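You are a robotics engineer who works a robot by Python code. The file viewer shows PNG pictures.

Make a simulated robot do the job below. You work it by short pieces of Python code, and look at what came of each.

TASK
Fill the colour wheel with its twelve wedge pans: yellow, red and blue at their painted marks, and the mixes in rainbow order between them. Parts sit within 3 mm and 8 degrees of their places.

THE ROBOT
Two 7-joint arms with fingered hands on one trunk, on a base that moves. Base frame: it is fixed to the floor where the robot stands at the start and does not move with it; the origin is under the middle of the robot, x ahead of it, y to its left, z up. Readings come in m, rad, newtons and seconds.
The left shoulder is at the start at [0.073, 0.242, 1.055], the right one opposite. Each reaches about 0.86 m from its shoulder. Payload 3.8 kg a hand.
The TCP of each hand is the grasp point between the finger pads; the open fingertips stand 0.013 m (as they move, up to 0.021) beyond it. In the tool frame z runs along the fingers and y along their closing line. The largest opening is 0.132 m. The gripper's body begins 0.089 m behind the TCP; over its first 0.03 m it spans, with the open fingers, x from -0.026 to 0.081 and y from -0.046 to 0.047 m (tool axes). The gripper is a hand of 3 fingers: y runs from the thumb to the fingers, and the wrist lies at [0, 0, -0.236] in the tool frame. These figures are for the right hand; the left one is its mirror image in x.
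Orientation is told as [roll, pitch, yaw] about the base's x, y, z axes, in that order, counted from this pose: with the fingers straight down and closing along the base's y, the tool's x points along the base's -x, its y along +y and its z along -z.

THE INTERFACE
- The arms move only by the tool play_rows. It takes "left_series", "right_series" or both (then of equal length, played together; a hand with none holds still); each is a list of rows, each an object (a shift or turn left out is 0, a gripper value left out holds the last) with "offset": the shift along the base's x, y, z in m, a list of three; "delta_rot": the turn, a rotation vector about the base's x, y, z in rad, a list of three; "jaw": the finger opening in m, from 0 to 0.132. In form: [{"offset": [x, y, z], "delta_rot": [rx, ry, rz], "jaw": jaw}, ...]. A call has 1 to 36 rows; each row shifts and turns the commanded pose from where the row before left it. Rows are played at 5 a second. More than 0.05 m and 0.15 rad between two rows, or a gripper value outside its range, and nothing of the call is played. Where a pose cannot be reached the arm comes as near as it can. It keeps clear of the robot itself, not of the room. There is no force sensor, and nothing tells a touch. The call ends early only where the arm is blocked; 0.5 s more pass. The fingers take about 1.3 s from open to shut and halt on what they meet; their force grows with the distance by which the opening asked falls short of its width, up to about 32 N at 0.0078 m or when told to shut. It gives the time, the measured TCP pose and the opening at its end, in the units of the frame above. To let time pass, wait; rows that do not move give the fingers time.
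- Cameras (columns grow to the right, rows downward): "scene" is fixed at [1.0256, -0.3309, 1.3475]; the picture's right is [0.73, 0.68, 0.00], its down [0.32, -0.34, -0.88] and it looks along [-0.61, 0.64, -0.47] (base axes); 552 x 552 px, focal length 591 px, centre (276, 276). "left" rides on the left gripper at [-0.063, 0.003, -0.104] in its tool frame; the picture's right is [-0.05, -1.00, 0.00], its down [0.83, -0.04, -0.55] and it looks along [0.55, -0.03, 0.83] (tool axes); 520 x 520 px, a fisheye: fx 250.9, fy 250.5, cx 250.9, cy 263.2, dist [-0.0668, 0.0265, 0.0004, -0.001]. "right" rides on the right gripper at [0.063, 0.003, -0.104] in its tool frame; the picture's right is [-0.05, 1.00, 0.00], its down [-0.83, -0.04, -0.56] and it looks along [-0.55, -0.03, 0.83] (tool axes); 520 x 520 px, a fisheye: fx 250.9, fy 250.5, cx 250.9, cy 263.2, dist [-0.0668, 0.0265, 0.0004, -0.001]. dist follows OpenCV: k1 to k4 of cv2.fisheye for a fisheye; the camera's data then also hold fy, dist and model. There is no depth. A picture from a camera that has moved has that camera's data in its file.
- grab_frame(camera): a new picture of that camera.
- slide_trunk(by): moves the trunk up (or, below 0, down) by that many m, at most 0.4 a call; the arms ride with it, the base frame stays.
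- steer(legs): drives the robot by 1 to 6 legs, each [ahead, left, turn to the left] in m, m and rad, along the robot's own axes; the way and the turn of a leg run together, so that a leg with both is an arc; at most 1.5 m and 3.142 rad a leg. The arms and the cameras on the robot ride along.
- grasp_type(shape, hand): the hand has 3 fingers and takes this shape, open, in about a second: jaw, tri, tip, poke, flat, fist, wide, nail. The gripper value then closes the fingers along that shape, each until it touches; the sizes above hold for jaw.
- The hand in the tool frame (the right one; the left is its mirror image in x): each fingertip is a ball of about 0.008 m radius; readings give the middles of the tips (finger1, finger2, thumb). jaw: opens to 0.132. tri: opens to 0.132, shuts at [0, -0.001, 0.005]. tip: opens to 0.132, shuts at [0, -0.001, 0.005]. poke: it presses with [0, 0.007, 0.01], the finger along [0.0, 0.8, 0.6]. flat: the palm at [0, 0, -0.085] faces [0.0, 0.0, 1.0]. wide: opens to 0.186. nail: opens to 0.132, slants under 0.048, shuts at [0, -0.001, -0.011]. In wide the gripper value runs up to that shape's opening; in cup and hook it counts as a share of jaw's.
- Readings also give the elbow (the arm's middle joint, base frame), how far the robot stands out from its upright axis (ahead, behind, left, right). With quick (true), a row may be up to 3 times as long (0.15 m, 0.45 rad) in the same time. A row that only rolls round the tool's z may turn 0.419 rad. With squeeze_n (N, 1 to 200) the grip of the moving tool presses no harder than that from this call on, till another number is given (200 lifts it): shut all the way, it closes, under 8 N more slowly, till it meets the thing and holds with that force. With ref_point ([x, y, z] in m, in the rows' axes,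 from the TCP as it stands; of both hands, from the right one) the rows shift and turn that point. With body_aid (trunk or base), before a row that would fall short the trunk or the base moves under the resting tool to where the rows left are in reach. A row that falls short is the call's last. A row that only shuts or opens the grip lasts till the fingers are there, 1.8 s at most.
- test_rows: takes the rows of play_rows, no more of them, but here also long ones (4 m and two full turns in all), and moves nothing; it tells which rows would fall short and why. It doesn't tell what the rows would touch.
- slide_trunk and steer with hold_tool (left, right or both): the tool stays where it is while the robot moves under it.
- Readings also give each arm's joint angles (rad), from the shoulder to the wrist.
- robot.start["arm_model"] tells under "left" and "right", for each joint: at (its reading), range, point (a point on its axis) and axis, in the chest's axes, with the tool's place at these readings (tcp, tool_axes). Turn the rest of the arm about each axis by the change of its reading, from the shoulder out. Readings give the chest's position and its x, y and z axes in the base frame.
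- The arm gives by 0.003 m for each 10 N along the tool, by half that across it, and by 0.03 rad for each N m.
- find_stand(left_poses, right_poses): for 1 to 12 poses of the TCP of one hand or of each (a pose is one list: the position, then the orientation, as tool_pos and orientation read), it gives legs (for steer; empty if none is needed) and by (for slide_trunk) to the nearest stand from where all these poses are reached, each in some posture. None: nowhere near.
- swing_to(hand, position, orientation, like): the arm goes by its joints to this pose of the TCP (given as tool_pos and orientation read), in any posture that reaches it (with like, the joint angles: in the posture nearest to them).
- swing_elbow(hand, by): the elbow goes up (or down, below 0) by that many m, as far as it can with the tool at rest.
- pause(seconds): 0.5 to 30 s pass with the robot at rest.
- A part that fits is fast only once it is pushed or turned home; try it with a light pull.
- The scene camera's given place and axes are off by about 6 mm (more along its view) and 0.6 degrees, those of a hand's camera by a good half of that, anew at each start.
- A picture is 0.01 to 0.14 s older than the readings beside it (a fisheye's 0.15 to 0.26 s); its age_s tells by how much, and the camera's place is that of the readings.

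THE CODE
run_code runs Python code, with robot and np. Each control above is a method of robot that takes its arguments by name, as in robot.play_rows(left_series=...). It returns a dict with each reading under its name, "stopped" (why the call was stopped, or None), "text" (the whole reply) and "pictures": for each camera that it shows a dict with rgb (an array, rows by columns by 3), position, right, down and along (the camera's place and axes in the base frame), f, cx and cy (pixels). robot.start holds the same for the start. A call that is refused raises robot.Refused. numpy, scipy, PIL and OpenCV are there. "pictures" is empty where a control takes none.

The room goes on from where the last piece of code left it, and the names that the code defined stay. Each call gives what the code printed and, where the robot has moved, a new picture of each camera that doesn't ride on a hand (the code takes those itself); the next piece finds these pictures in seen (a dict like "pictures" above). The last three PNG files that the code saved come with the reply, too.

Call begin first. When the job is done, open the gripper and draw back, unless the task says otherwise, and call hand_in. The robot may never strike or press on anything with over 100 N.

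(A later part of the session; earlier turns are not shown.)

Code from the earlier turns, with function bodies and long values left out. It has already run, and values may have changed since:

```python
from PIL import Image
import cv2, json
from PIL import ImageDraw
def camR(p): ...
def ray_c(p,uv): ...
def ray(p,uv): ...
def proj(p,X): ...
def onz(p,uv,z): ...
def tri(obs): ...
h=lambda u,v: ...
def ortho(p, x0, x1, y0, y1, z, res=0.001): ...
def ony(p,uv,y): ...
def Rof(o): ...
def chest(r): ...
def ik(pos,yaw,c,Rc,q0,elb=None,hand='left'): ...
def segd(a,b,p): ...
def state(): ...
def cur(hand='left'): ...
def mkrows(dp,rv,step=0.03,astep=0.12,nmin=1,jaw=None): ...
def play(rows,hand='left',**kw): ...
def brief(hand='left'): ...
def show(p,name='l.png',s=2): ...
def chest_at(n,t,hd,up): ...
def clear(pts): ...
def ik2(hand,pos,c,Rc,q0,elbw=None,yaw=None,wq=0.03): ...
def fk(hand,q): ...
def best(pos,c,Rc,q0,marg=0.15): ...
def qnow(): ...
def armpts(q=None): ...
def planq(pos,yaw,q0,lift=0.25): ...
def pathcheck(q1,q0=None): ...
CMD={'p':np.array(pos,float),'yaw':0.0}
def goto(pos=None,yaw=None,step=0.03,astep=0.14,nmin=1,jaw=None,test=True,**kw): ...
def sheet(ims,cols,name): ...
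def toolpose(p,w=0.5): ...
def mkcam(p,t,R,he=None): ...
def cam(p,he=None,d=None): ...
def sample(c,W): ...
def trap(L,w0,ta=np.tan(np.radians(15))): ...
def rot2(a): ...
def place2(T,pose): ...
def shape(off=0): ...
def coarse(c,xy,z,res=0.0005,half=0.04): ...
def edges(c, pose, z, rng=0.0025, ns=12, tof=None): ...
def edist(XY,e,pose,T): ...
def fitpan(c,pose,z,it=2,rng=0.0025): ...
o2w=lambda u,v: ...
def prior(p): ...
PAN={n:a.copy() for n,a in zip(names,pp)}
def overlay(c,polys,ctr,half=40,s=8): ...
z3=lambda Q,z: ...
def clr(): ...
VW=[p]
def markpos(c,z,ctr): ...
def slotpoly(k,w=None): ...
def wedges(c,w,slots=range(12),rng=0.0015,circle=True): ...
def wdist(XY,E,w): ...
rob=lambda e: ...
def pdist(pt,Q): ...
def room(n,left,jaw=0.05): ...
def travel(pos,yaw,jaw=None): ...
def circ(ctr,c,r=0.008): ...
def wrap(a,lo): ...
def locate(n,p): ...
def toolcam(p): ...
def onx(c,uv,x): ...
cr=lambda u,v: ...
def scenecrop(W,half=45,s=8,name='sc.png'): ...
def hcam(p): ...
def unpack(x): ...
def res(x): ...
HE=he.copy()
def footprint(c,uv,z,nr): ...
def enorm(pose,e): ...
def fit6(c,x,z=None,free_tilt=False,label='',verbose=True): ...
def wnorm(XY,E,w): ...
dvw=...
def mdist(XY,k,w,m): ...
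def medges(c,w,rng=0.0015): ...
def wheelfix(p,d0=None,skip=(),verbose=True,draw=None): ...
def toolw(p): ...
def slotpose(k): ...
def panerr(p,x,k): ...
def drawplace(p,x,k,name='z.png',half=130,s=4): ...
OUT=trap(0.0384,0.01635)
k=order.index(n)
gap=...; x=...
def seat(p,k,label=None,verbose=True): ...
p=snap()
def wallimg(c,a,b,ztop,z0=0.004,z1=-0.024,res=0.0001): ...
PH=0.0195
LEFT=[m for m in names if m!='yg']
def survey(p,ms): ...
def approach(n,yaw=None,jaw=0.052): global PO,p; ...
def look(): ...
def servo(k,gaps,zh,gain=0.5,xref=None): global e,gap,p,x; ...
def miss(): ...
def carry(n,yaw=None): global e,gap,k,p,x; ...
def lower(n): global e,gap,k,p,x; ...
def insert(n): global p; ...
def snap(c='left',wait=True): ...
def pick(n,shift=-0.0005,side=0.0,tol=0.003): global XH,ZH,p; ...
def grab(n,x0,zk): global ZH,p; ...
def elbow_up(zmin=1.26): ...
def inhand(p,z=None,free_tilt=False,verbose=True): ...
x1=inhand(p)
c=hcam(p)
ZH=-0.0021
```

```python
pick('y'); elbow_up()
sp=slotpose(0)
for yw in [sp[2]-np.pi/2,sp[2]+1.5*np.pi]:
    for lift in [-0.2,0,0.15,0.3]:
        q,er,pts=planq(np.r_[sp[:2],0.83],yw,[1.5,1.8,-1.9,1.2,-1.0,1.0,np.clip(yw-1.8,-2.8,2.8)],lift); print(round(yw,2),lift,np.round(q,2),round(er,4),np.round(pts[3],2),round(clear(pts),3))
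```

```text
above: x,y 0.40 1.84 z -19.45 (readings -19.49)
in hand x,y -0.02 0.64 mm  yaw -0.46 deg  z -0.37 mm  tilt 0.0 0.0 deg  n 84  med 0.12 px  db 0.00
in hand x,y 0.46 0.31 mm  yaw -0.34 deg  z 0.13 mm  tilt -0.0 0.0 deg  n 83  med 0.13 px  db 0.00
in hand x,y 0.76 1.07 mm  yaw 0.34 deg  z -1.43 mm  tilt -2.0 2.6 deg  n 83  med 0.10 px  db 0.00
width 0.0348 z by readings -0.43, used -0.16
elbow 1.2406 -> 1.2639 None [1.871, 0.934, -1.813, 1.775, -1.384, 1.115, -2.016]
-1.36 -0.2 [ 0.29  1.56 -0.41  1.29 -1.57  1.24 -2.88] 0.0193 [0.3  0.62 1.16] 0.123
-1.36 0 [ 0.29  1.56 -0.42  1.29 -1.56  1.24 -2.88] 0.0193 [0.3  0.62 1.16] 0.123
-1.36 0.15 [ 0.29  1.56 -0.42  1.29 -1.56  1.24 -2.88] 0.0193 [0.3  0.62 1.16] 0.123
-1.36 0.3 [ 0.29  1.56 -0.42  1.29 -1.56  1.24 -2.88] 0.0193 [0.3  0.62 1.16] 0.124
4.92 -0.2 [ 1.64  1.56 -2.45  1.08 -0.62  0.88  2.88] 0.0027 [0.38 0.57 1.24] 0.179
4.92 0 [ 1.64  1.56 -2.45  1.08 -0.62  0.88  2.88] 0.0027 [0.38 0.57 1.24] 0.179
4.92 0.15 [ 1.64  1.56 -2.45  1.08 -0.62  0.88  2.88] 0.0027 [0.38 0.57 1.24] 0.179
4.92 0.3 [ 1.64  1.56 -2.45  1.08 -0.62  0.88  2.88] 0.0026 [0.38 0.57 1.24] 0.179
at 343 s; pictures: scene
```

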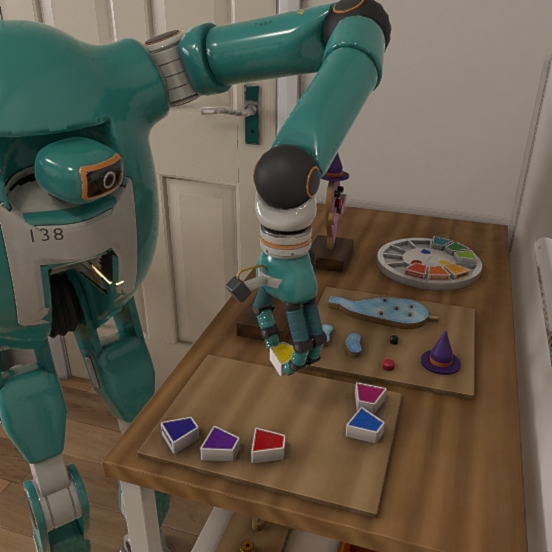

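```python
yw=sp[2]+1.5*np.pi
goto(np.r_[0.60,0.16,0.92],1.5)
travel(np.r_[sp[:2],0.90],4.4); brief(); elbow_up(1.33); brief()
print(robot.test_rows(left_series=[{'delta_rot':[0,0,yw-4.4]},{'offset':[0,0,-0.073]}])['text'])
print(robot.test_rows(left_series=[{'delta_rot':[0,0,yw-4.4+0.04]},{'offset':[0,0,-0.073]}])['text'])
```

```text
t 352.6 pos [0.589, 0.6918, 0.8992] ori [0.005, 0.004, -1.88] w 0.0348 q [1.735, 1.754, -2.197, 1.201, -0.988, 1.075, 2.564] elb [0.3361, 0.5942, 1.2597] chest [0.1196, 0.083, 1.1726]
elbow 1.2597 -> 1.2738 None [1.904, 1.67, -2.515, 1.161, -0.826, 1.012, 2.489]
t 354.3 pos [0.5891, 0.6918, 0.8989] ori [0.003, -0.003, -1.88] w 0.0339 q [1.901, 1.67, -2.513, 1.161, -0.826, 1.012, 2.489] elb [0.3507, 0.5816, 1.2738] chest [0.1157, 0.0842, 1.1755]
every row is in reach
left fingertips at the last pose, as now bent (base frame): [[0.616, 0.685, 0.822], [0.611, 0.708, 0.822], [0.564, 0.686, 0.823]]
every row is in reach
left fingertips at the last pose, as now bent (base frame): [[0.617, 0.686, 0.822], [0.611, 0.709, 0.822], [0.564, 0.685, 0.823]]
at 354 s; pictures: scene
```

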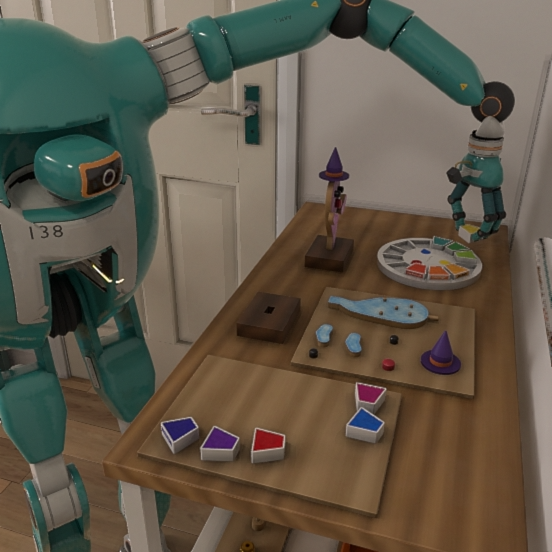

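```python
goto(None,yw,nmin=6); snap(); brief(); lower('y'); brief(); print(inhand(p,verbose=True))
```

```text
t 356.6 pos [0.5894, 0.6913, 0.8996] ori [0.001, -0.003, -1.362] w 0.0337 q [1.97, 1.682, -2.562, 1.171, -0.831, 1.018, 3.009] elb [0.3487, 0.5828, 1.2756] chest [0.1175, 0.0854, 1.1727]
clear 0.212
clear 0.19
wheel fix [ 0.09  0.77  0.08 -0.29  0.4  -1.13] sd [0.06 0.12 0.12 1.03 0.92 0.84] n 161 52 inl 211 med 0.10
in hand x,y -0.32 0.42 mm  yaw -0.07 deg  z -0.16 mm  tilt 0.0 0.0 deg  n 83  med 0.15 px  db -0.01
slot minus pan: radial 0.41 tangential -1.67 mm, yaw 0.02 deg, bottom over wheel top 22.75 mm
slot minus pan: radial -0.40 tangential 0.39 mm, yaw -0.01 deg, bottom over wheel top 13.55 mm
slot minus pan: radial -0.21 tangential -0.05 mm, yaw 0.11 deg, bottom over wheel top 7.63 mm
slot minus pan: radial -0.70 tangential 0.55 mm, yaw 0.17 deg, bottom over wheel top 3.69 mm
slot minus pan: radial -0.18 tangential -0.28 mm, yaw 0.15 deg, bottom over wheel top 2.42 mm
clear 0.176 miss 0.36
t 363.4 pos [0.5904, 0.6928, 0.8368] ori [0.001, -0.003, -1.362] w 0.0337 q [1.55, 1.614, -2.257, 1.115, -0.784, 0.911, 2.979] elb [0.3644, 0.5844, 1.2387] chest [0.1165, 0.083, 1.174]
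in hand x,y 0.13 0.72 mm  yaw -0.17 deg  z -0.65 mm  tilt 0.0 0.0 deg  n 82  med 0.13 px  db 0.00
[ 0.0001  0.0007 -0.003  -0.0007  0.      0.0001]
at 363 s; pictures: scene, z2.png
```

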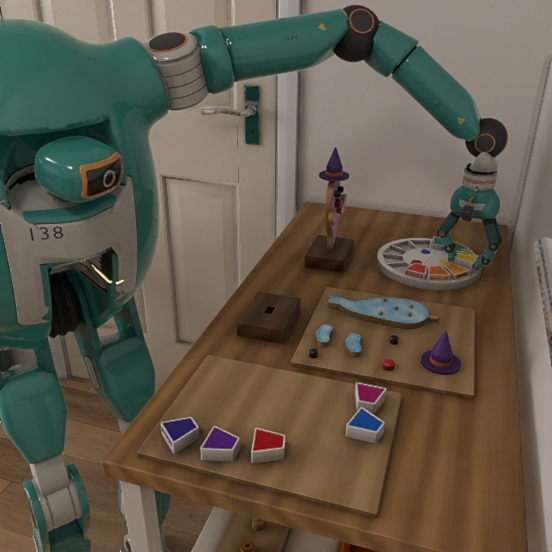

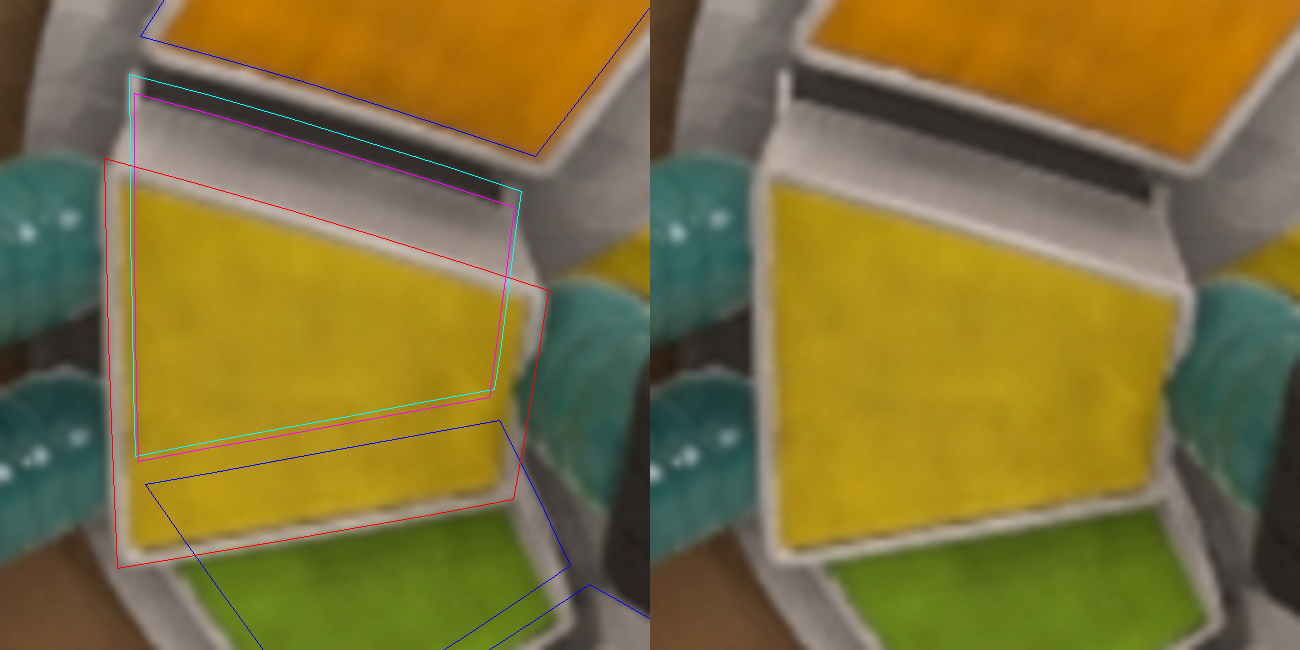

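```python
insert('y'); goto(np.r_[CMD['p'][:2],0.89],step=0.015,test=False); goto(None,4.0); approach('b')
```

```text
slot minus pan: radial -0.01 tangential -0.57 mm, yaw 0.10 deg, bottom over wheel top -0.75 mm
slot minus pan: radial -0.24 tangential 0.16 mm, yaw 0.04 deg, bottom over wheel top -3.76 mm
slot minus pan: radial -0.18 tangential 0.15 mm, yaw 0.02 deg, bottom over wheel top -4.27 mm
wheel fix [-0.15  0.27 -0.32 -0.18  0.67 -1.56] sd [0.07 0.12 0.11 1.02 0.9  0.8 ] n 168 50 inl 216 med 0.10
y radial 0.47 tangential -0.29 mm yaw 0.31 deg, top over wheel 10.53 mm, tilt 0.8 1.3
t 377.6 pos [0.7157, 0.1735, 0.8692] ori [-0.005, -0.002, 1.725] w 0.0527 q [1.714, 0.817, -1.752, 1.246, -1.306, 1.176, 1.045] elb [0.5152, 0.3729, 1.2117] chest [0.1174, 0.0839, 1.175]
b off by [-0.7 -0.6  3.7] colour [ 68.  95. 160.] room (np.float64(10.5), 'rv')
others (mm off): rv:0.7 r:- v:- bv:-
at 378 s; pictures: scene, w.png, l.png
```

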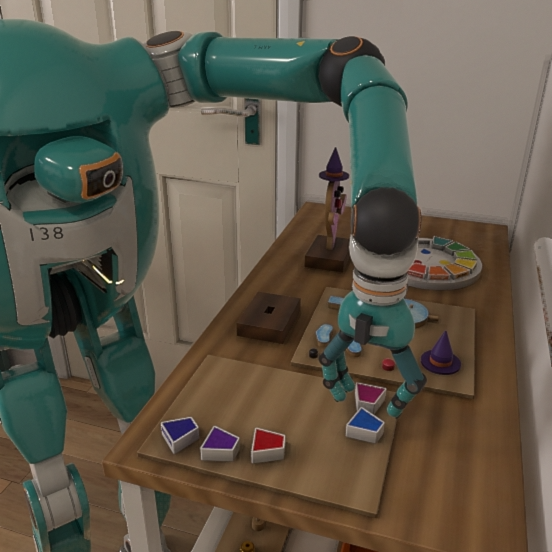

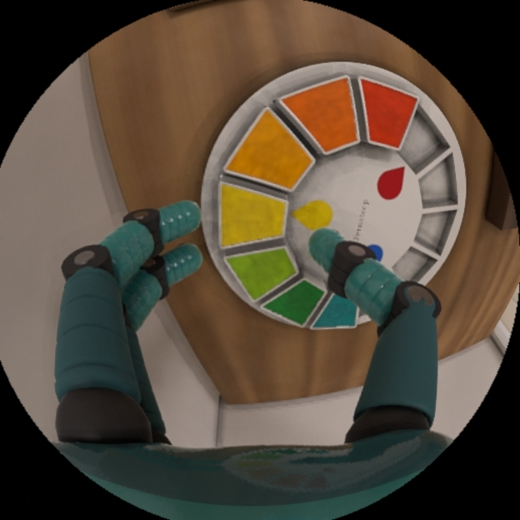

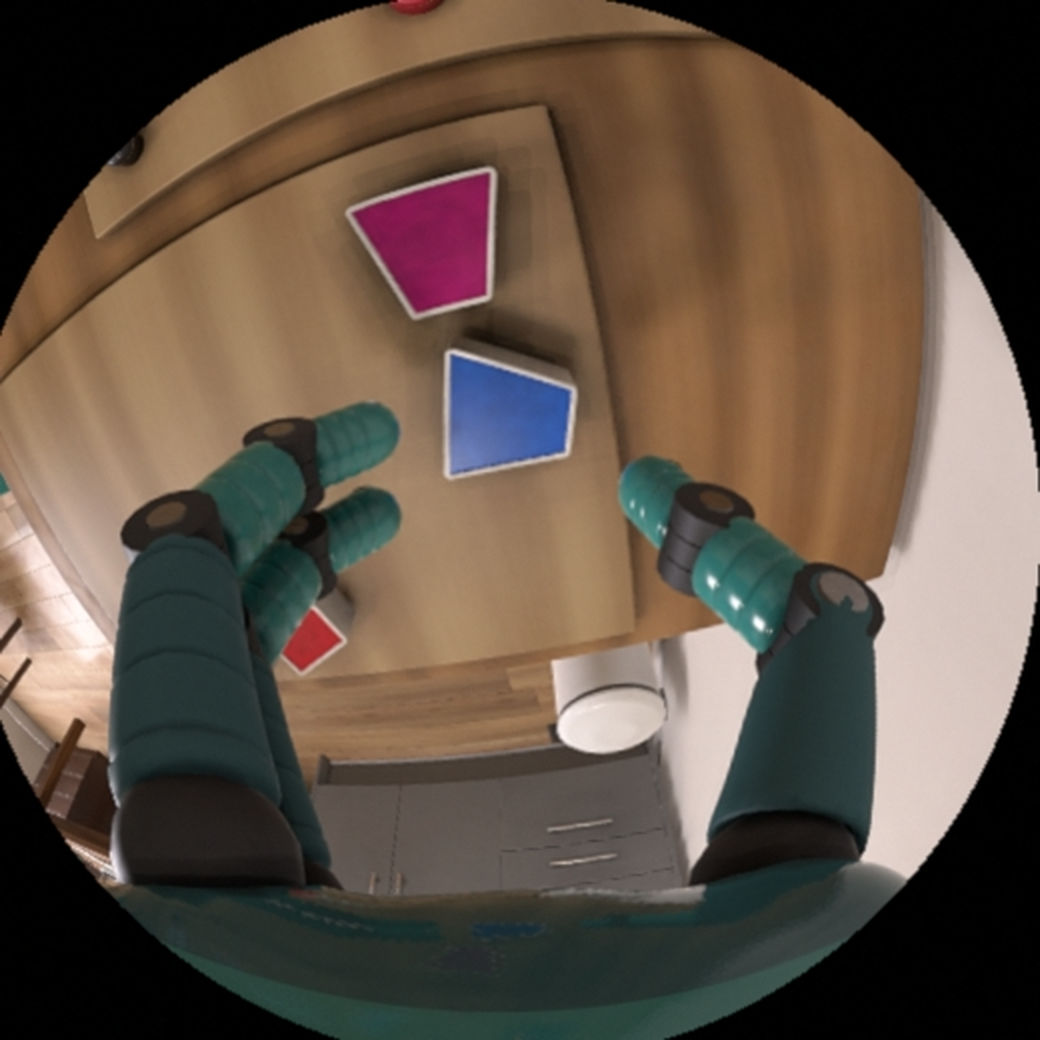

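```python
pick('b'); elbow_up(); carry('b'); wheelfix(p,skip=(k,)); 
im=Image.fromarray(p['rgb']).resize((1040,1040),Image.BICUBIC); d=ImageDraw.Draw(im)
for u,v in p['E']: d.ellipse([2*u-1,2*v-1,2*u+3,2*v+3],fill='red')
im.save('l.png')
```

```text
above: x,y 0.48 0.59 z -18.91 (readings -18.23)
in hand x,y 0.60 1.10 mm  yaw -0.10 deg  z -1.85 mm  tilt 0.0 0.0 deg  n 84  med 0.13 px  db 0.00
in hand x,y -0.52 0.99 mm  yaw 1.02 deg  z -1.93 mm  tilt 0.0 0.0 deg  n 75  med 0.11 px  db 0.00
in hand x,y -0.46 1.29 mm  yaw 1.09 deg  z -2.52 mm  tilt -0.1 1.0 deg  n 75  med 0.09 px  db 0.00
width 0.0349 z by readings -1.37, used -1.76
elbow 1.2304 -> 1.2627 None [1.908, 0.812, -2.011, 1.271, -1.077, 1.086, 0.983]
t 391.9 pos [0.4711, 0.7303, 0.8983] ori [-0.001, -0.004, 0.739] w 0.0344 q [1.766, 2.1, -2.213, 1.454, -1.176, 1.07, -1.141] elb [0.2246, 0.6223, 1.2665] chest [0.1162, 0.0833, 1.1745]
clear 0.2
clear 0.185
wheel fix [ 0.19 -0.47 -0.88 -0.88 -0.72  1.27] sd [0.12 0.08 0.11 1.22 1.01 0.98] n 99 54 inl 153 med 0.10
in hand x,y -0.83 0.80 mm  yaw 1.05 deg  z -1.76 mm  tilt 0.0 0.0 deg  n 77  med 0.07 px  db 0.11
slot minus pan: radial -1.19 tangential -2.65 mm, yaw -1.64 deg, bottom over wheel top 21.68 mm
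slot minus pan: radial 1.37 tangential -0.66 mm, yaw -0.09 deg, bottom over wheel top 14.67 mm
slot minus pan: radial -0.01 tangential 0.23 mm, yaw -0.07 deg, bottom over wheel top 7.20 mm
slot minus pan: radial 0.24 tangential 0.22 mm, yaw -0.06 deg, bottom over wheel top 4.34 mm
slot minus pan: radial 0.28 tangential 0.11 mm, yaw -0.10 deg, bottom over wheel top 0.91 mm
clear 0.177 miss 0.31
wheel fix [-0.31  0.    0.37  0.75  0.37  2.08] sd [0.1  0.06 0.09 1.14 0.93 1.  ] n 106 42 inl 147 med 0.11
at 398 s; pictures: scene, z2.png, l.png
```

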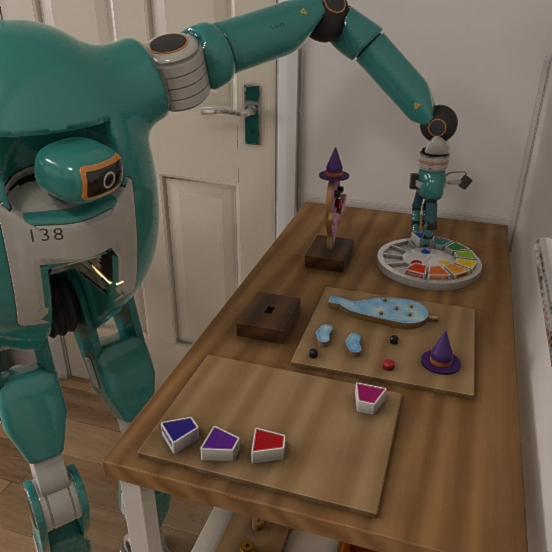

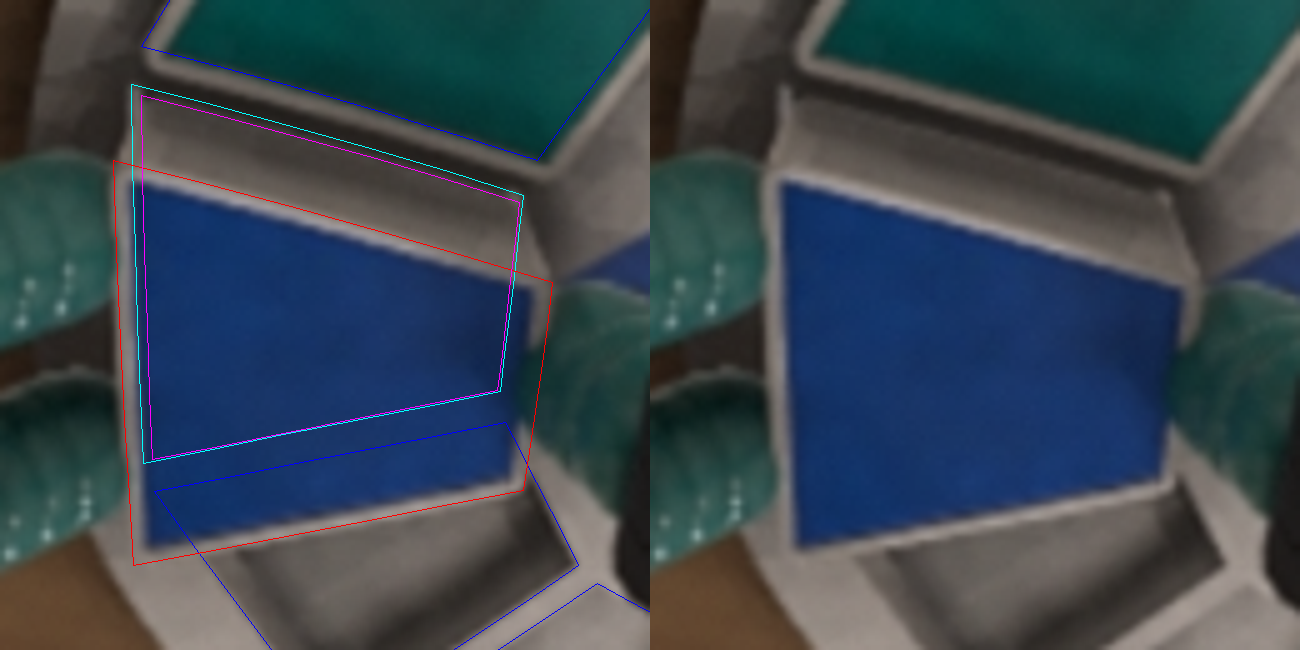

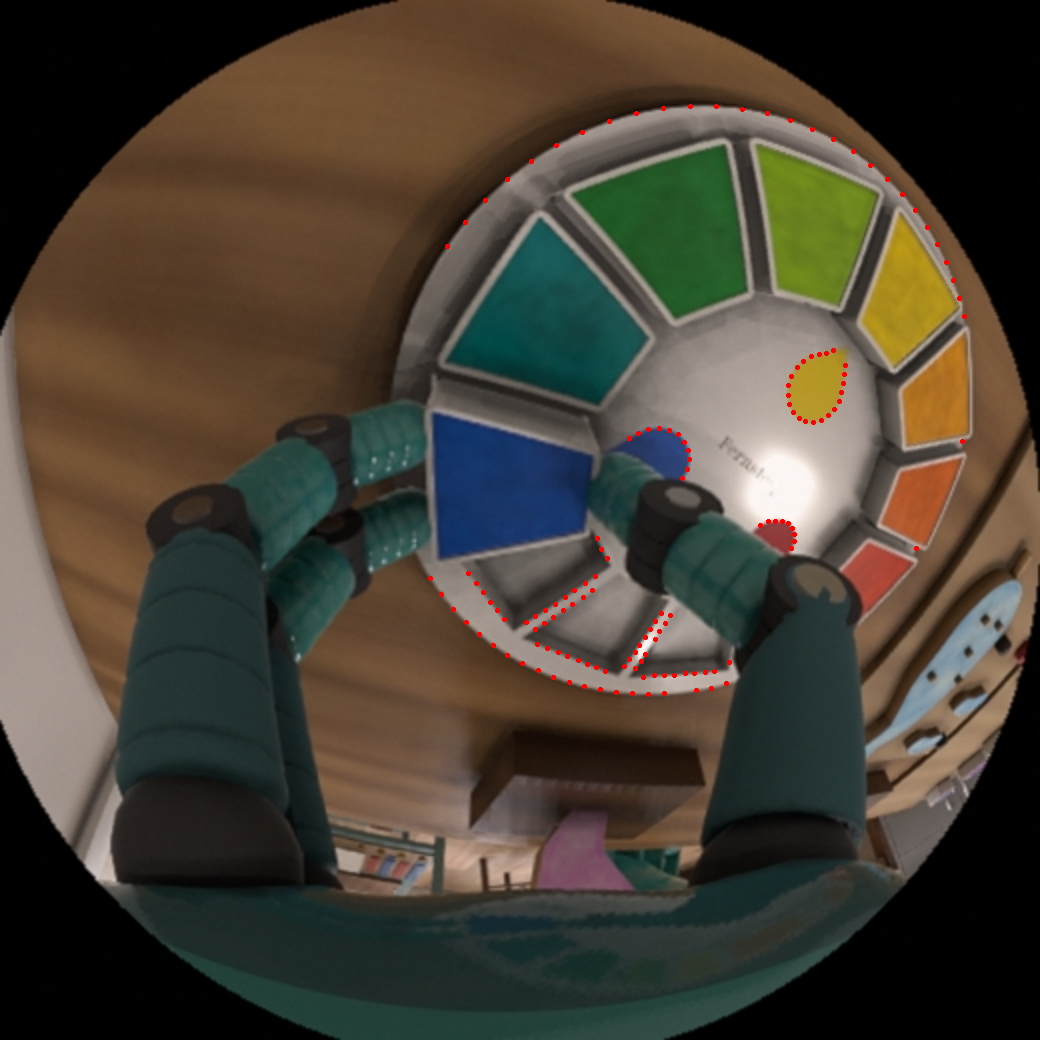

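```python
q=dict(p); wheelfix(q,skip=range(12)); panerr(q,x,k); panerr(p,x,k)
insert('b'); approach('bv')
```

```text
wheel fix [-0.26  0.1   0.3   0.34 -0.26  0.6 ] sd [0.12 0.11 0.11 1.33 1.   1.79] n 50 42 inl 91 med 0.11
slot minus pan: radial 0.25 tangential 0.22 mm, yaw -0.02 deg, bottom over wheel top 0.83 mm
slot minus pan: radial 0.28 tangential 0.11 mm, yaw -0.10 deg, bottom over wheel top 0.91 mm
slot minus pan: radial 0.36 tangential 0.59 mm, yaw -0.16 deg, bottom over wheel top -1.20 mm
slot minus pan: radial -0.11 tangential 0.30 mm, yaw -0.03 deg, bottom over wheel top -2.66 mm
slot minus pan: radial -0.14 tangential 0.24 mm, yaw -0.09 deg, bottom over wheel top -6.00 mm
wheel fix [-0.72  1.02 -0.42 -0.1  -0.07  1.34] sd [0.11 0.08 0.1  1.17 0.93 0.93] n 133 50 inl 182 med 0.09
b radial -0.48 tangential 0.10 mm yaw 0.40 deg, top over wheel 10.41 mm, tilt -0.3 0.5
t 411.5 pos [0.5502, 0.0058, 0.8666] ori [-0.002, 0.0, 2.857] w 0.0525 q [1.798, 0.559, -1.686, 1.63, -1.475, 1.178, 2.868] elb [0.5248, 0.2826, 1.2134] chest [0.1179, 0.0837, 1.1742]
bv off by [-0.4 -1.3  2.2] colour [ 59.  50. 111.] room (np.float64(10.8), 'v')
others (mm off): rv:1.2 r:- v:1.5
at 412 s; pictures: scene, w.png, l.png
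```

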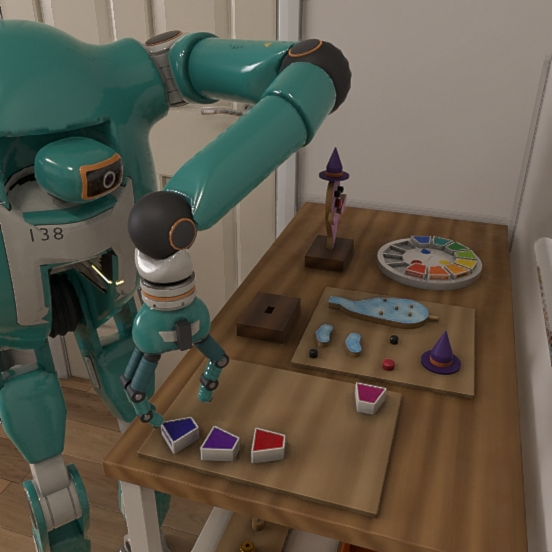

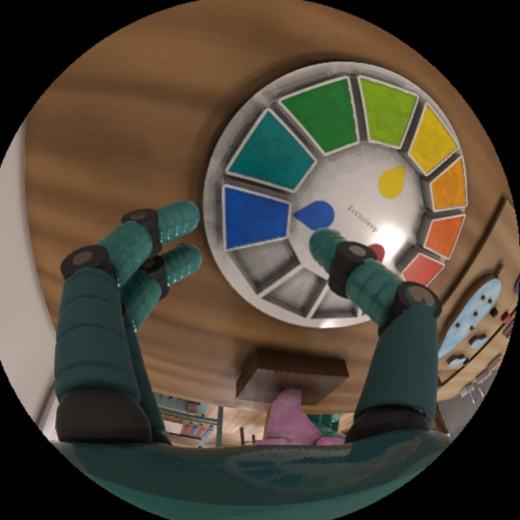

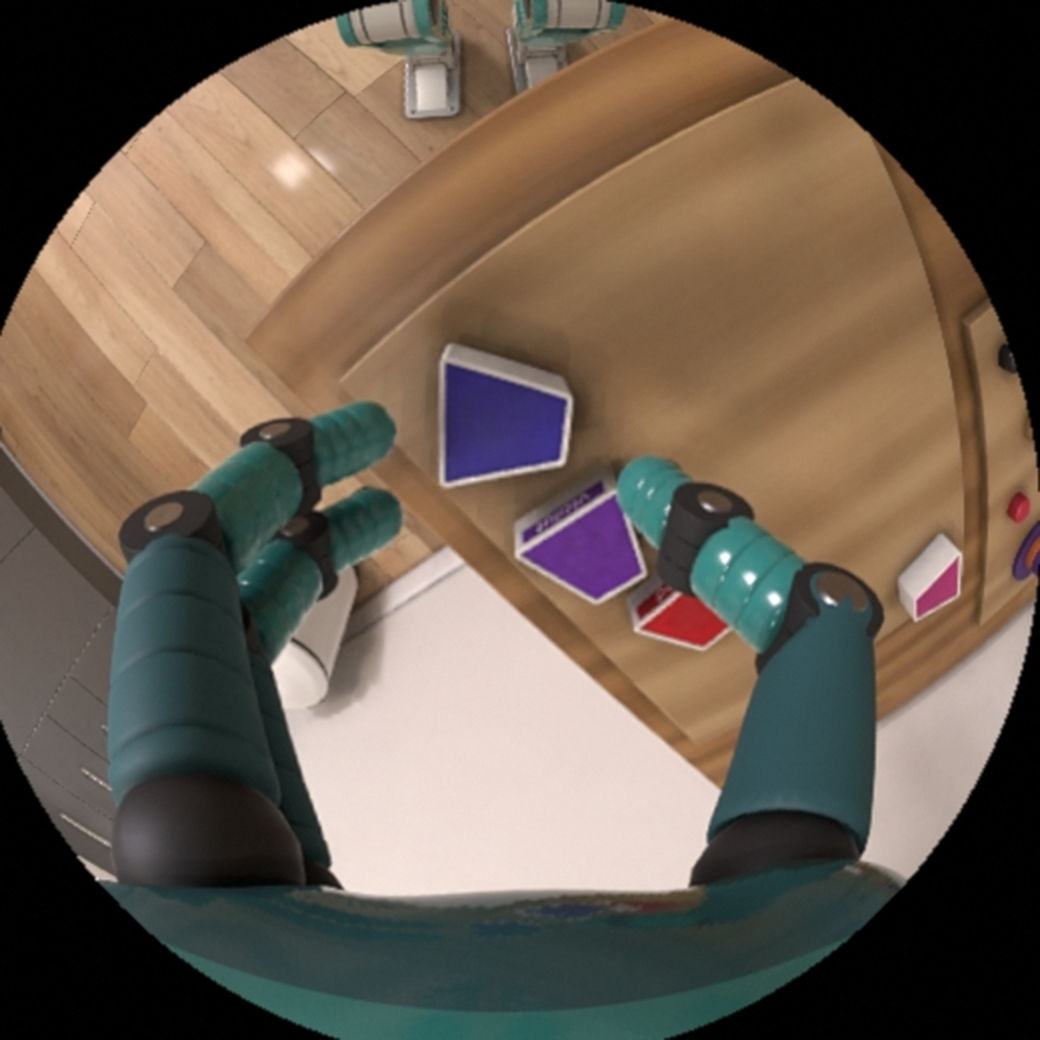

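```python
c0=cam(VW[0],HE,dvw[0]); c1=cam(VW[1],HE,dvw[1])
FIG=[]
for nm,a,b in [('nose',h(493,771),(350,380)),('arm',h(410,772),(295,388)),('eye',h(472,810),(336,398))]:
    X,er=tri([(c0,a),(c1,b)]); print(nm,X,er); FIG.append(X)
ar=FIG[0]+(FIG[0]-FIG[1])*[1,1,-1]; FIG.append(ar)
for kk in (5,6,7,8):
    sp=slotpose(kk); hp=place2(np.array([[0.065,0.022],[0.065,-0.022],[0.02,-0.1],[-0.02,-0.1],[0.03,0.045]]),sp)
    print(kk,np.round([min(np.linalg.norm(a-F[:2]) for F in FIG) for a in hp],3))
pick('bv'); elbow_up(); carry('bv')
```

```text
nose [0.3663 0.5655 0.9253] [array([-0. ,  0.1]), array([-0. , -0.1])]
arm [0.3443 0.6181 0.9179] [array([ 0., -0.]), array([0., 0.])]
eye [0.3479 0.5775 0.9405] [array([-0., -3.]), array([0.2, 3.6])]
5 [0.09  0.134 0.218 0.232 0.08 ]
6 [0.046 0.064 0.153 0.18  0.078]
7 [0.066 0.052 0.083 0.121 0.106]
8 [0.113 0.079 0.051 0.076 0.152]
above: x,y 0.07 -0.65 z -19.73 (readings -18.90)
in hand x,y 0.53 0.52 mm  yaw -0.20 deg  z -1.87 mm  tilt 0.0 0.0 deg  n 84  med 0.08 px  db 0.00
in hand x,y -0.74 0.26 mm  yaw 0.77 deg  z -1.42 mm  tilt 0.0 0.0 deg  n 73  med 0.08 px  db 0.00
in hand x,y -0.68 0.55 mm  yaw 0.82 deg  z -2.00 mm  tilt -0.0 1.1 deg  n 72  med 0.07 px  db 0.00
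width 0.036 z by readings -0.51, used -1.12
elbow 1.2372 -> 1.2584 None [1.937, 0.578, -1.768, 1.658, -1.344, 1.124, 2.847]
t 426.1 pos [0.451, 0.6997, 0.9029] ori [0.002, -0.003, 1.263] w 0.0348 q [1.655, 2.189, -2.068, 1.644, -1.258, 1.073, -0.497] elb [0.1961, 0.6216, 1.2739] chest [0.1188, 0.0841, 1.1738]
clear 0.188
clear 0.169
wheel fix [ 0.    0.04 -0.41 -1.63 -0.37  0.5 ] sd [0.1  0.1  0.12 1.18 1.19 1.01] n 85 43 inl 127 med 0.11
in hand x,y -0.91 0.46 mm  yaw 0.62 deg  z -1.12 mm  tilt -0.0 -0.0 deg  n 68  med 0.06 px  db 0.23
slot minus pan: radial 0.16 tangential 0.07 mm, yaw -1.15 deg, bottom over wheel top 25.68 mm
slot minus pan: radial 0.66 tangential 0.53 mm, yaw -0.07 deg, bottom over wheel top 13.43 mm
slot minus pan: radial 1.05 tangential 0.63 mm, yaw -0.06 deg, bottom over wheel top 7.08 mm
slot minus pan: radial 0.38 tangential -0.34 mm, yaw -0.05 deg, bottom over wheel top 3.18 mm
slot minus pan: radial -0.89 tangential -0.82 mm, yaw -0.07 deg, bottom over wheel top 3.08 mm
slot minus pan: radial -0.47 tangential 0.11 mm, yaw -0.10 deg, bottom over wheel top 0.90 mm
slot minus pan: radial -0.49 tangential 0.12 mm, yaw -0.09 deg, bottom over wheel top 0.87 mm
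slot minus pan: radial 0.43 tangential -0.43 mm, yaw -0.05 deg, bottom over wheel top 0.72 mm
slot minus pan: radial 0.00 tangential 0.55 mm, yaw -0.05 deg, bottom over wheel top 0.09 mm
slot minus pan: radial 0.73 tangential 0.13 mm, yaw -0.08 deg, bottom over wheel top 1.49 mm
slot minus pan: radial 0.73 tangential 0.10 mm, yaw -0.06 deg, bottom over wheel top 1.48 mm
slot minus pan: radial 0.72 tangential 0.11 mm, yaw -0.07 deg, bottom over wheel top 1.47 mm
slot minus pan: radial -0.19 tangential 0.65 mm, yaw -0.02 deg, bottom over wheel top 1.37 mm
clear 0.16 miss 0.69
at 441 s; pictures: scene, z2.png
```

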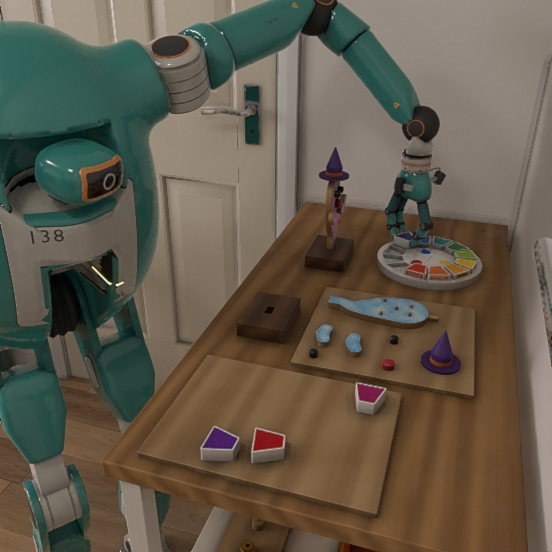

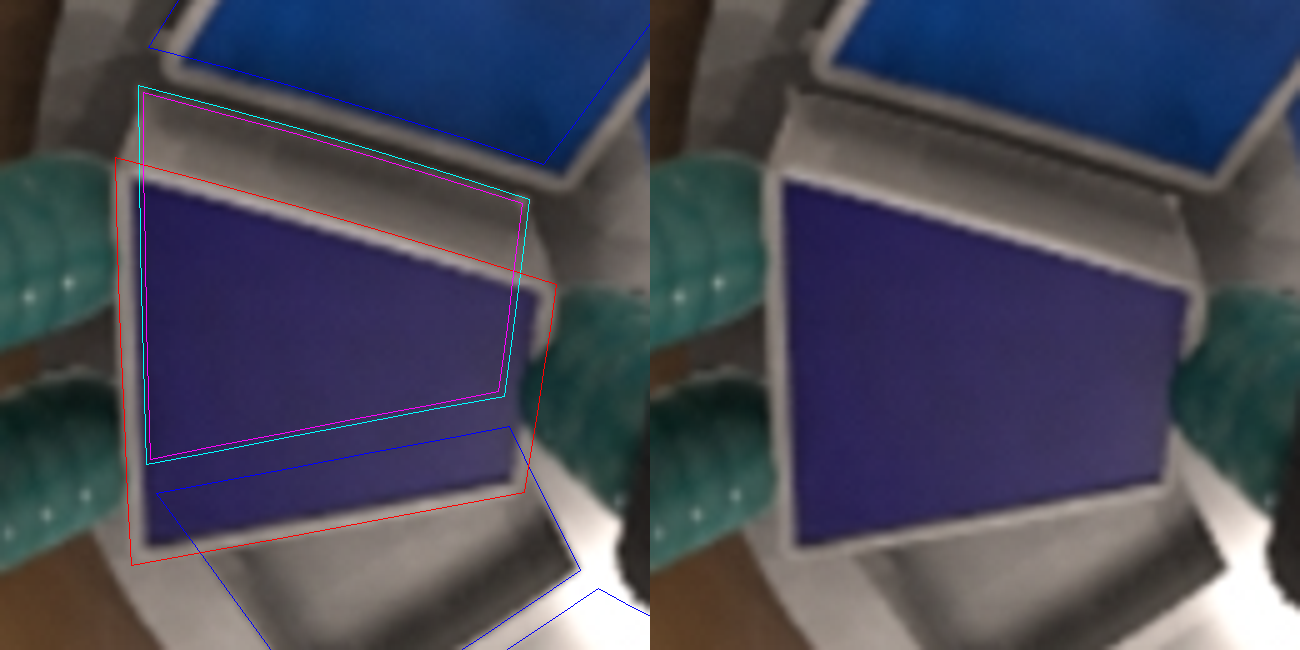

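```python
def settle(n_=14):
    for i in range(n_):
        if miss()<0.0005 and gap<0.0026: break
        if i%5==4:
            goto(CMD['p']+[0,0,0.005],nmin=2); goto(CMD['p']+[0,0,-0.002],nmin=2); globals()['gap']=gap+0.003
        servo(k,[0.0012],ZH,gain=0.4)
    print('miss %.2f'%(miss()*1e3))
settle(); look(); insert('bv'); approach('rv')
```

```text
slot minus pan: radial -0.16 tangential 0.66 mm, yaw -0.03 deg, bottom over wheel top 1.37 mm
slot minus pan: radial -0.60 tangential -0.30 mm, yaw -0.05 deg, bottom over wheel top 1.29 mm
slot minus pan: radial -0.62 tangential -0.29 mm, yaw -0.08 deg, bottom over wheel top 1.30 mm
slot minus pan: radial -0.61 tangential -0.29 mm, yaw -0.05 deg, bottom over wheel top 1.29 mm
slot minus pan: radial 0.53 tangential -1.06 mm, yaw -0.02 deg, bottom over wheel top 0.58 mm
slot minus pan: radial 1.10 tangential -0.19 mm, yaw -0.05 deg, bottom over wheel top 0.52 mm
slot minus pan: radial 0.15 tangential 0.36 mm, yaw -0.06 deg, bottom over wheel top 1.47 mm
miss 0.41
slot minus pan: radial -0.30 tangential -0.56 mm, yaw -0.05 deg, bottom over wheel top -0.85 mm
slot minus pan: radial 0.05 tangential -0.07 mm, yaw 0.06 deg, bottom over wheel top -3.40 mm
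slot minus pan: radial -0.53 tangential 0.20 mm, yaw -0.00 deg, bottom over wheel top -5.54 mm
wheel fix [ 0.19  0.74 -0.37  0.02 -0.1   2.08] sd [0.09 0.09 0.1  1.09 1.12 0.96] n 114 43 inl 156 med 0.10
bv radial -0.09 tangential 0.17 mm yaw 1.54 deg, top over wheel 10.86 mm, tilt -0.1 0.3
t 461.9 pos [0.6865, 0.2255, 0.8662] ori [-0.003, 0.001, 0.441] w 0.0521 q [1.639, 1.012, -1.662, 1.477, -1.419, 1.192, -0.188] elb [0.4998, 0.4356, 1.2123] chest [0.1187, 0.0839, 1.1736]
rv off by [ 0.4  0.8 -3.4] colour [160.  45.  98.] room (np.float64(108.1), 'r')
others (mm off): r:- v:-
at 462 s; pictures: scene, z2.png, w.png, l.png
```

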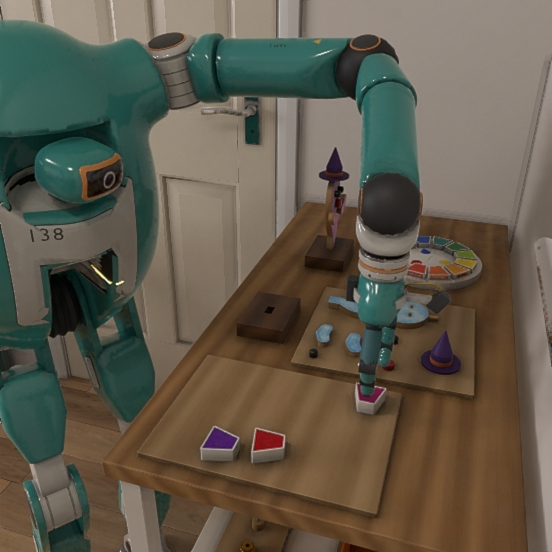

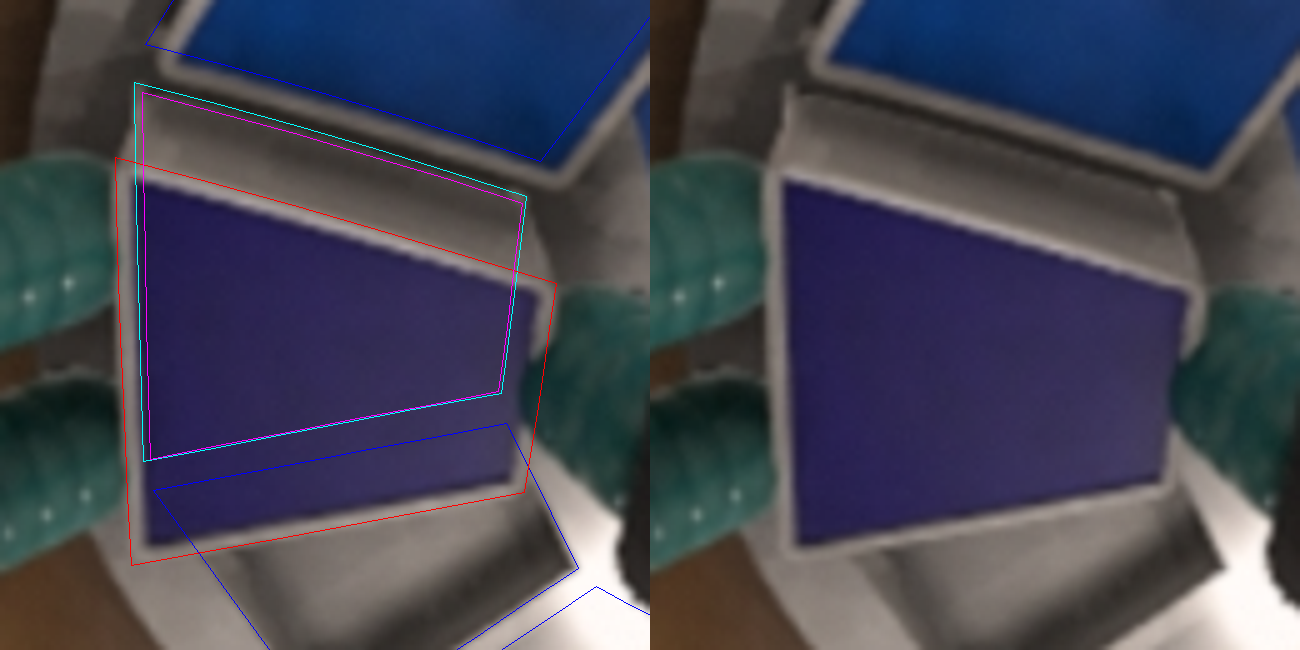

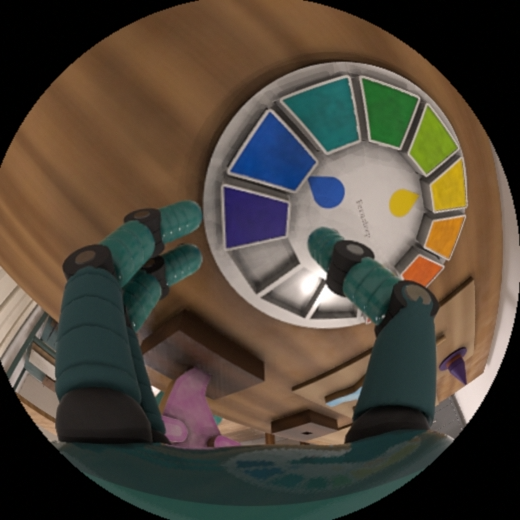

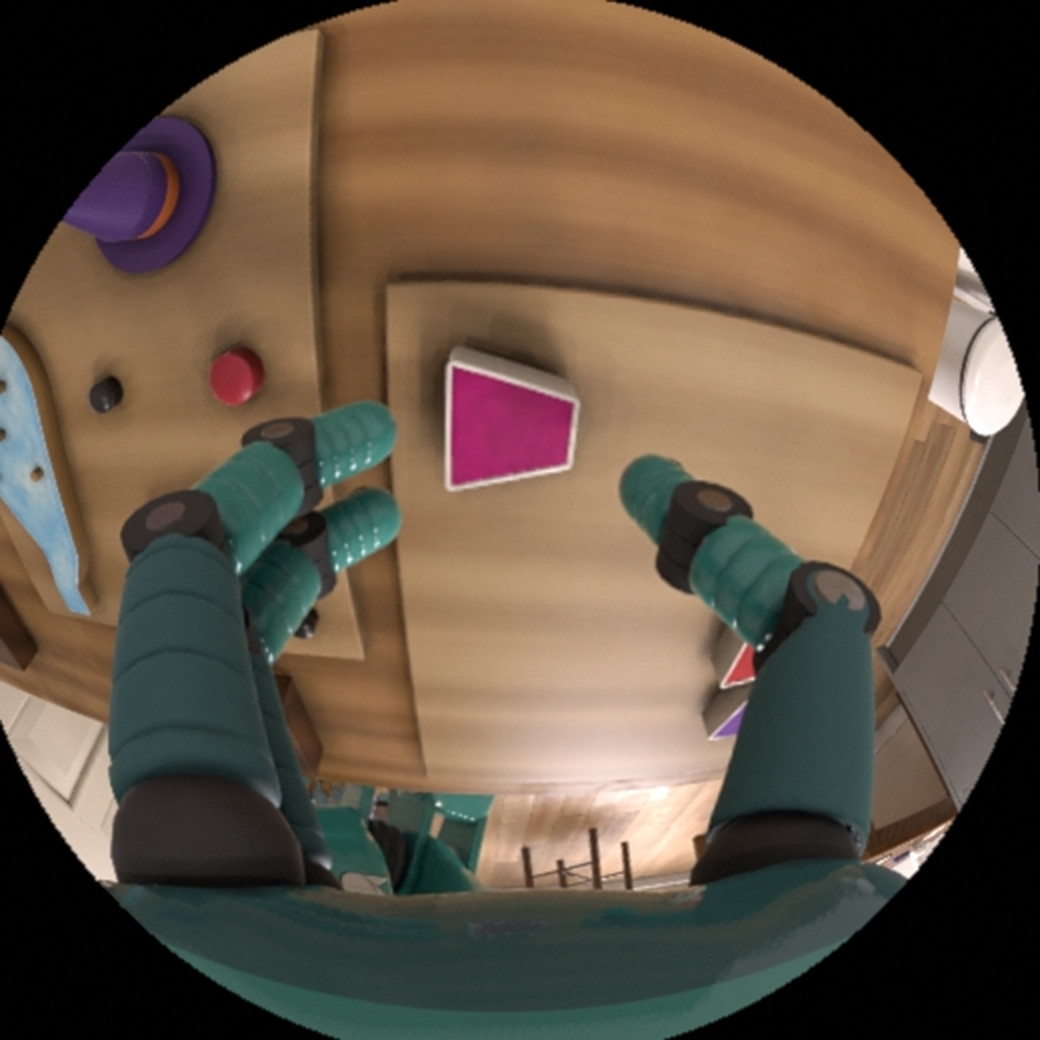

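```python
pick('rv'); elbow_up(1.28); carry('rv'); brief()
```

```text
above: x,y 1.71 -0.38 z -21.56 (readings -21.45)
in hand x,y -0.42 1.43 mm  yaw -0.33 deg  z -0.66 mm  tilt 0.0 0.0 deg  n 84  med 0.09 px  db 0.00
in hand x,y 0.76 1.44 mm  yaw -0.73 deg  z 0.03 mm  tilt 0.0 0.0 deg  n 84  med 0.11 px  db 0.00
in hand x,y 0.89 1.83 mm  yaw -0.38 deg  z -0.74 mm  tilt -0.8 1.5 deg  n 84  med 0.08 px  db 0.00
width 0.0346 z by readings 0.96, used 0.34
elbow 1.2248 -> 1.2795 None [1.944, 0.977, -2.061, 1.494, -1.133, 1.025, -0.265]
t 475.4 pos [0.4641, 0.6329, 0.9002] ori [-0.005, -0.001, 2.305] w 0.0336 q [1.84, 2.21, -2.14, 1.852, -1.424, 1.127, 0.815] elb [0.1931, 0.6202, 1.2592] chest [0.1183, 0.0842, 1.1734]
clear 0.154
clear 0.133
wheel fix [-0.18  0.75 -0.36  0.76  0.6   0.29] sd [0.1  0.12 0.11 1.06 1.42 1.35] n 70 50 inl 120 med 0.07
in hand x,y 0.07 0.96 mm  yaw -0.43 deg  z 0.34 mm  tilt 0.0 0.0 deg  n 84  med 0.10 px  db 0.18
slot minus pan: radial 0.46 tangential -0.04 mm, yaw 0.25 deg, bottom over wheel top 25.07 mm
slot minus pan: radial 0.35 tangential 0.73 mm, yaw 0.30 deg, bottom over wheel top 13.69 mm
slot minus pan: radial 0.04 tangential -0.01 mm, yaw 0.40 deg, bottom over wheel top 6.48 mm
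slot minus pan: radial 0.07 tangential -0.86 mm, yaw 0.48 deg, bottom over wheel top 5.48 mm
slot minus pan: radial 0.26 tangential 0.01 mm, yaw 0.40 deg, bottom over wheel top 1.38 mm
clear 0.123 miss 0.38
t 481.9 pos [0.4654, 0.631, 0.834] ori [-0.004, -0.001, 2.304] w 0.034 q [1.587, 2.046, -2.164, 1.81, -1.358, 0.822, 0.819] elb [0.2417, 0.6211, 1.2691] chest [0.1184, 0.0829, 1.1742]
at 482 s; pictures: scene, z2.png
```

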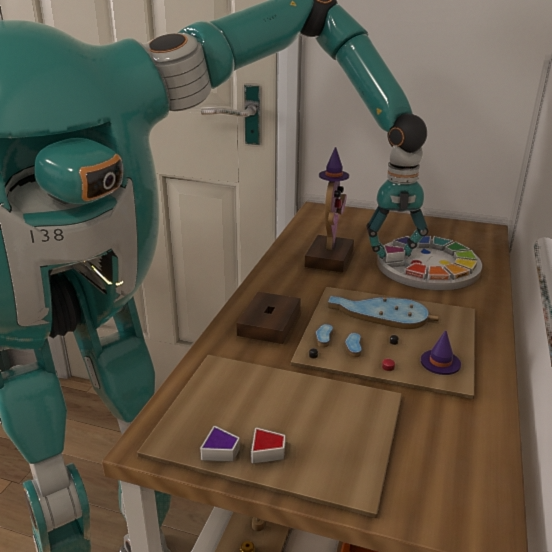

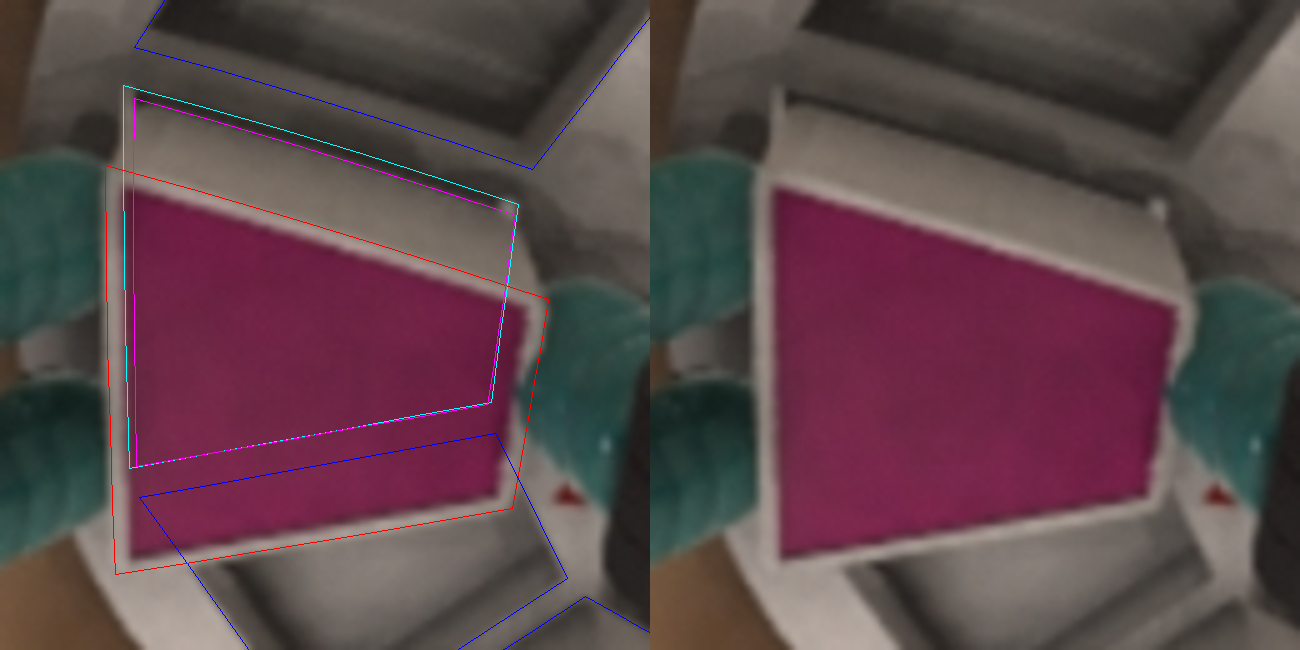

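```python
insert('rv')
def room2(n,m,jaw,shift,side=0):
    # finger section at the level of the pan tops: ball, plus the slanted link just behind it
    a=jaw/2+.008
    pts=[([a,.012],.008),([a,-.012],.008),([a+.004,.012],.0075),([a+.004,-.012],.0075),([-a,0],.0085),([-a-.0015,0],.0085)]
    return min((pdist(place2(np.array([q])+[shift,side],PAN[n])[0],place2(OUT,PAN[m]))-rr)*1000 for q,rr in pts)
for n_,m_ in [('r','v'),('v','r')]:
    for jaw,shift,side in [(0.05,0,0),(0.046,0,0),(0.046,0.0025,0),(0.046,-0.0025,0),(0.046,0.0025,0.003),(0.046,0.0025,-0.003),(0.046,-0.0025,0.003),(0.046,-0.0025,-0.003)]:
        print(n_,jaw,shift,side,round(room2(n_,m_,jaw,shift,side),1))
im=np.full((600,600,3),255,np.uint8); f=lambda Q:np.round(np.c_[300-(Q[:,1]-0.046)*4000,300-(Q[:,0]-0.626)*4000]).astype(np.int32)
for n_,col in [('r',(200,0,0)),('v',(120,0,200))]:
    cv2.polylines(im,[f(place2(OUT,PAN[n_]))],True,col,2)
    for t_ in f(place2(np.array([[.031,.012],[.031,-.012],[-.031,0]]),PAN[n_])): cv2.circle(im,tuple(int(v) for v in t_),32,col,1)
Image.fromarray(im).save('g.png')
```

```text
slot minus pan: radial 0.27 tangential -0.20 mm, yaw 0.38 deg, bottom over wheel top -0.98 mm
slot minus pan: radial 0.28 tangential -0.19 mm, yaw 0.43 deg, bottom over wheel top -3.62 mm
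slot minus pan: radial 0.28 tangential -0.28 mm, yaw 0.48 deg, bottom over wheel top -3.89 mm
wheel fix [ 0.05  0.17 -0.19  1.13  0.55  0.12] sd [0.1  0.12 0.1  1.08 1.38 1.33] n 85 52 inl 136 med 0.09
rv radial 0.13 tangential 0.66 mm yaw -1.08 deg, top over wheel 10.12 mm, tilt 0.2 0.6
r 0.05 0 0 -4.7
r 0.046 0 0 -2.8
r 0.046 0.0025 0 -5.2
r 0.046 -0.0025 0 -0.3
r 0.046 0.0025 0.003 -4.5
r 0.046 0.0025 -0.003 -5.9
r 0.046 -0.0025 0.003 0.4
r 0.046 -0.0025 -0.003 -1.0
v 0.05 0 0 -3.4
v 0.046 0 0 -1.4
v 0.046 0.0025 0 1.0
v 0.046 -0.0025 0 -3.9
v 0.046 0.0025 0.003 1.7
v 0.046 0.0025 -0.003 0.3
v 0.046 -0.0025 0.003 -3.2
v 0.046 -0.0025 -0.003 -4.5
at 489 s; pictures: scene, w.png, g.png
```

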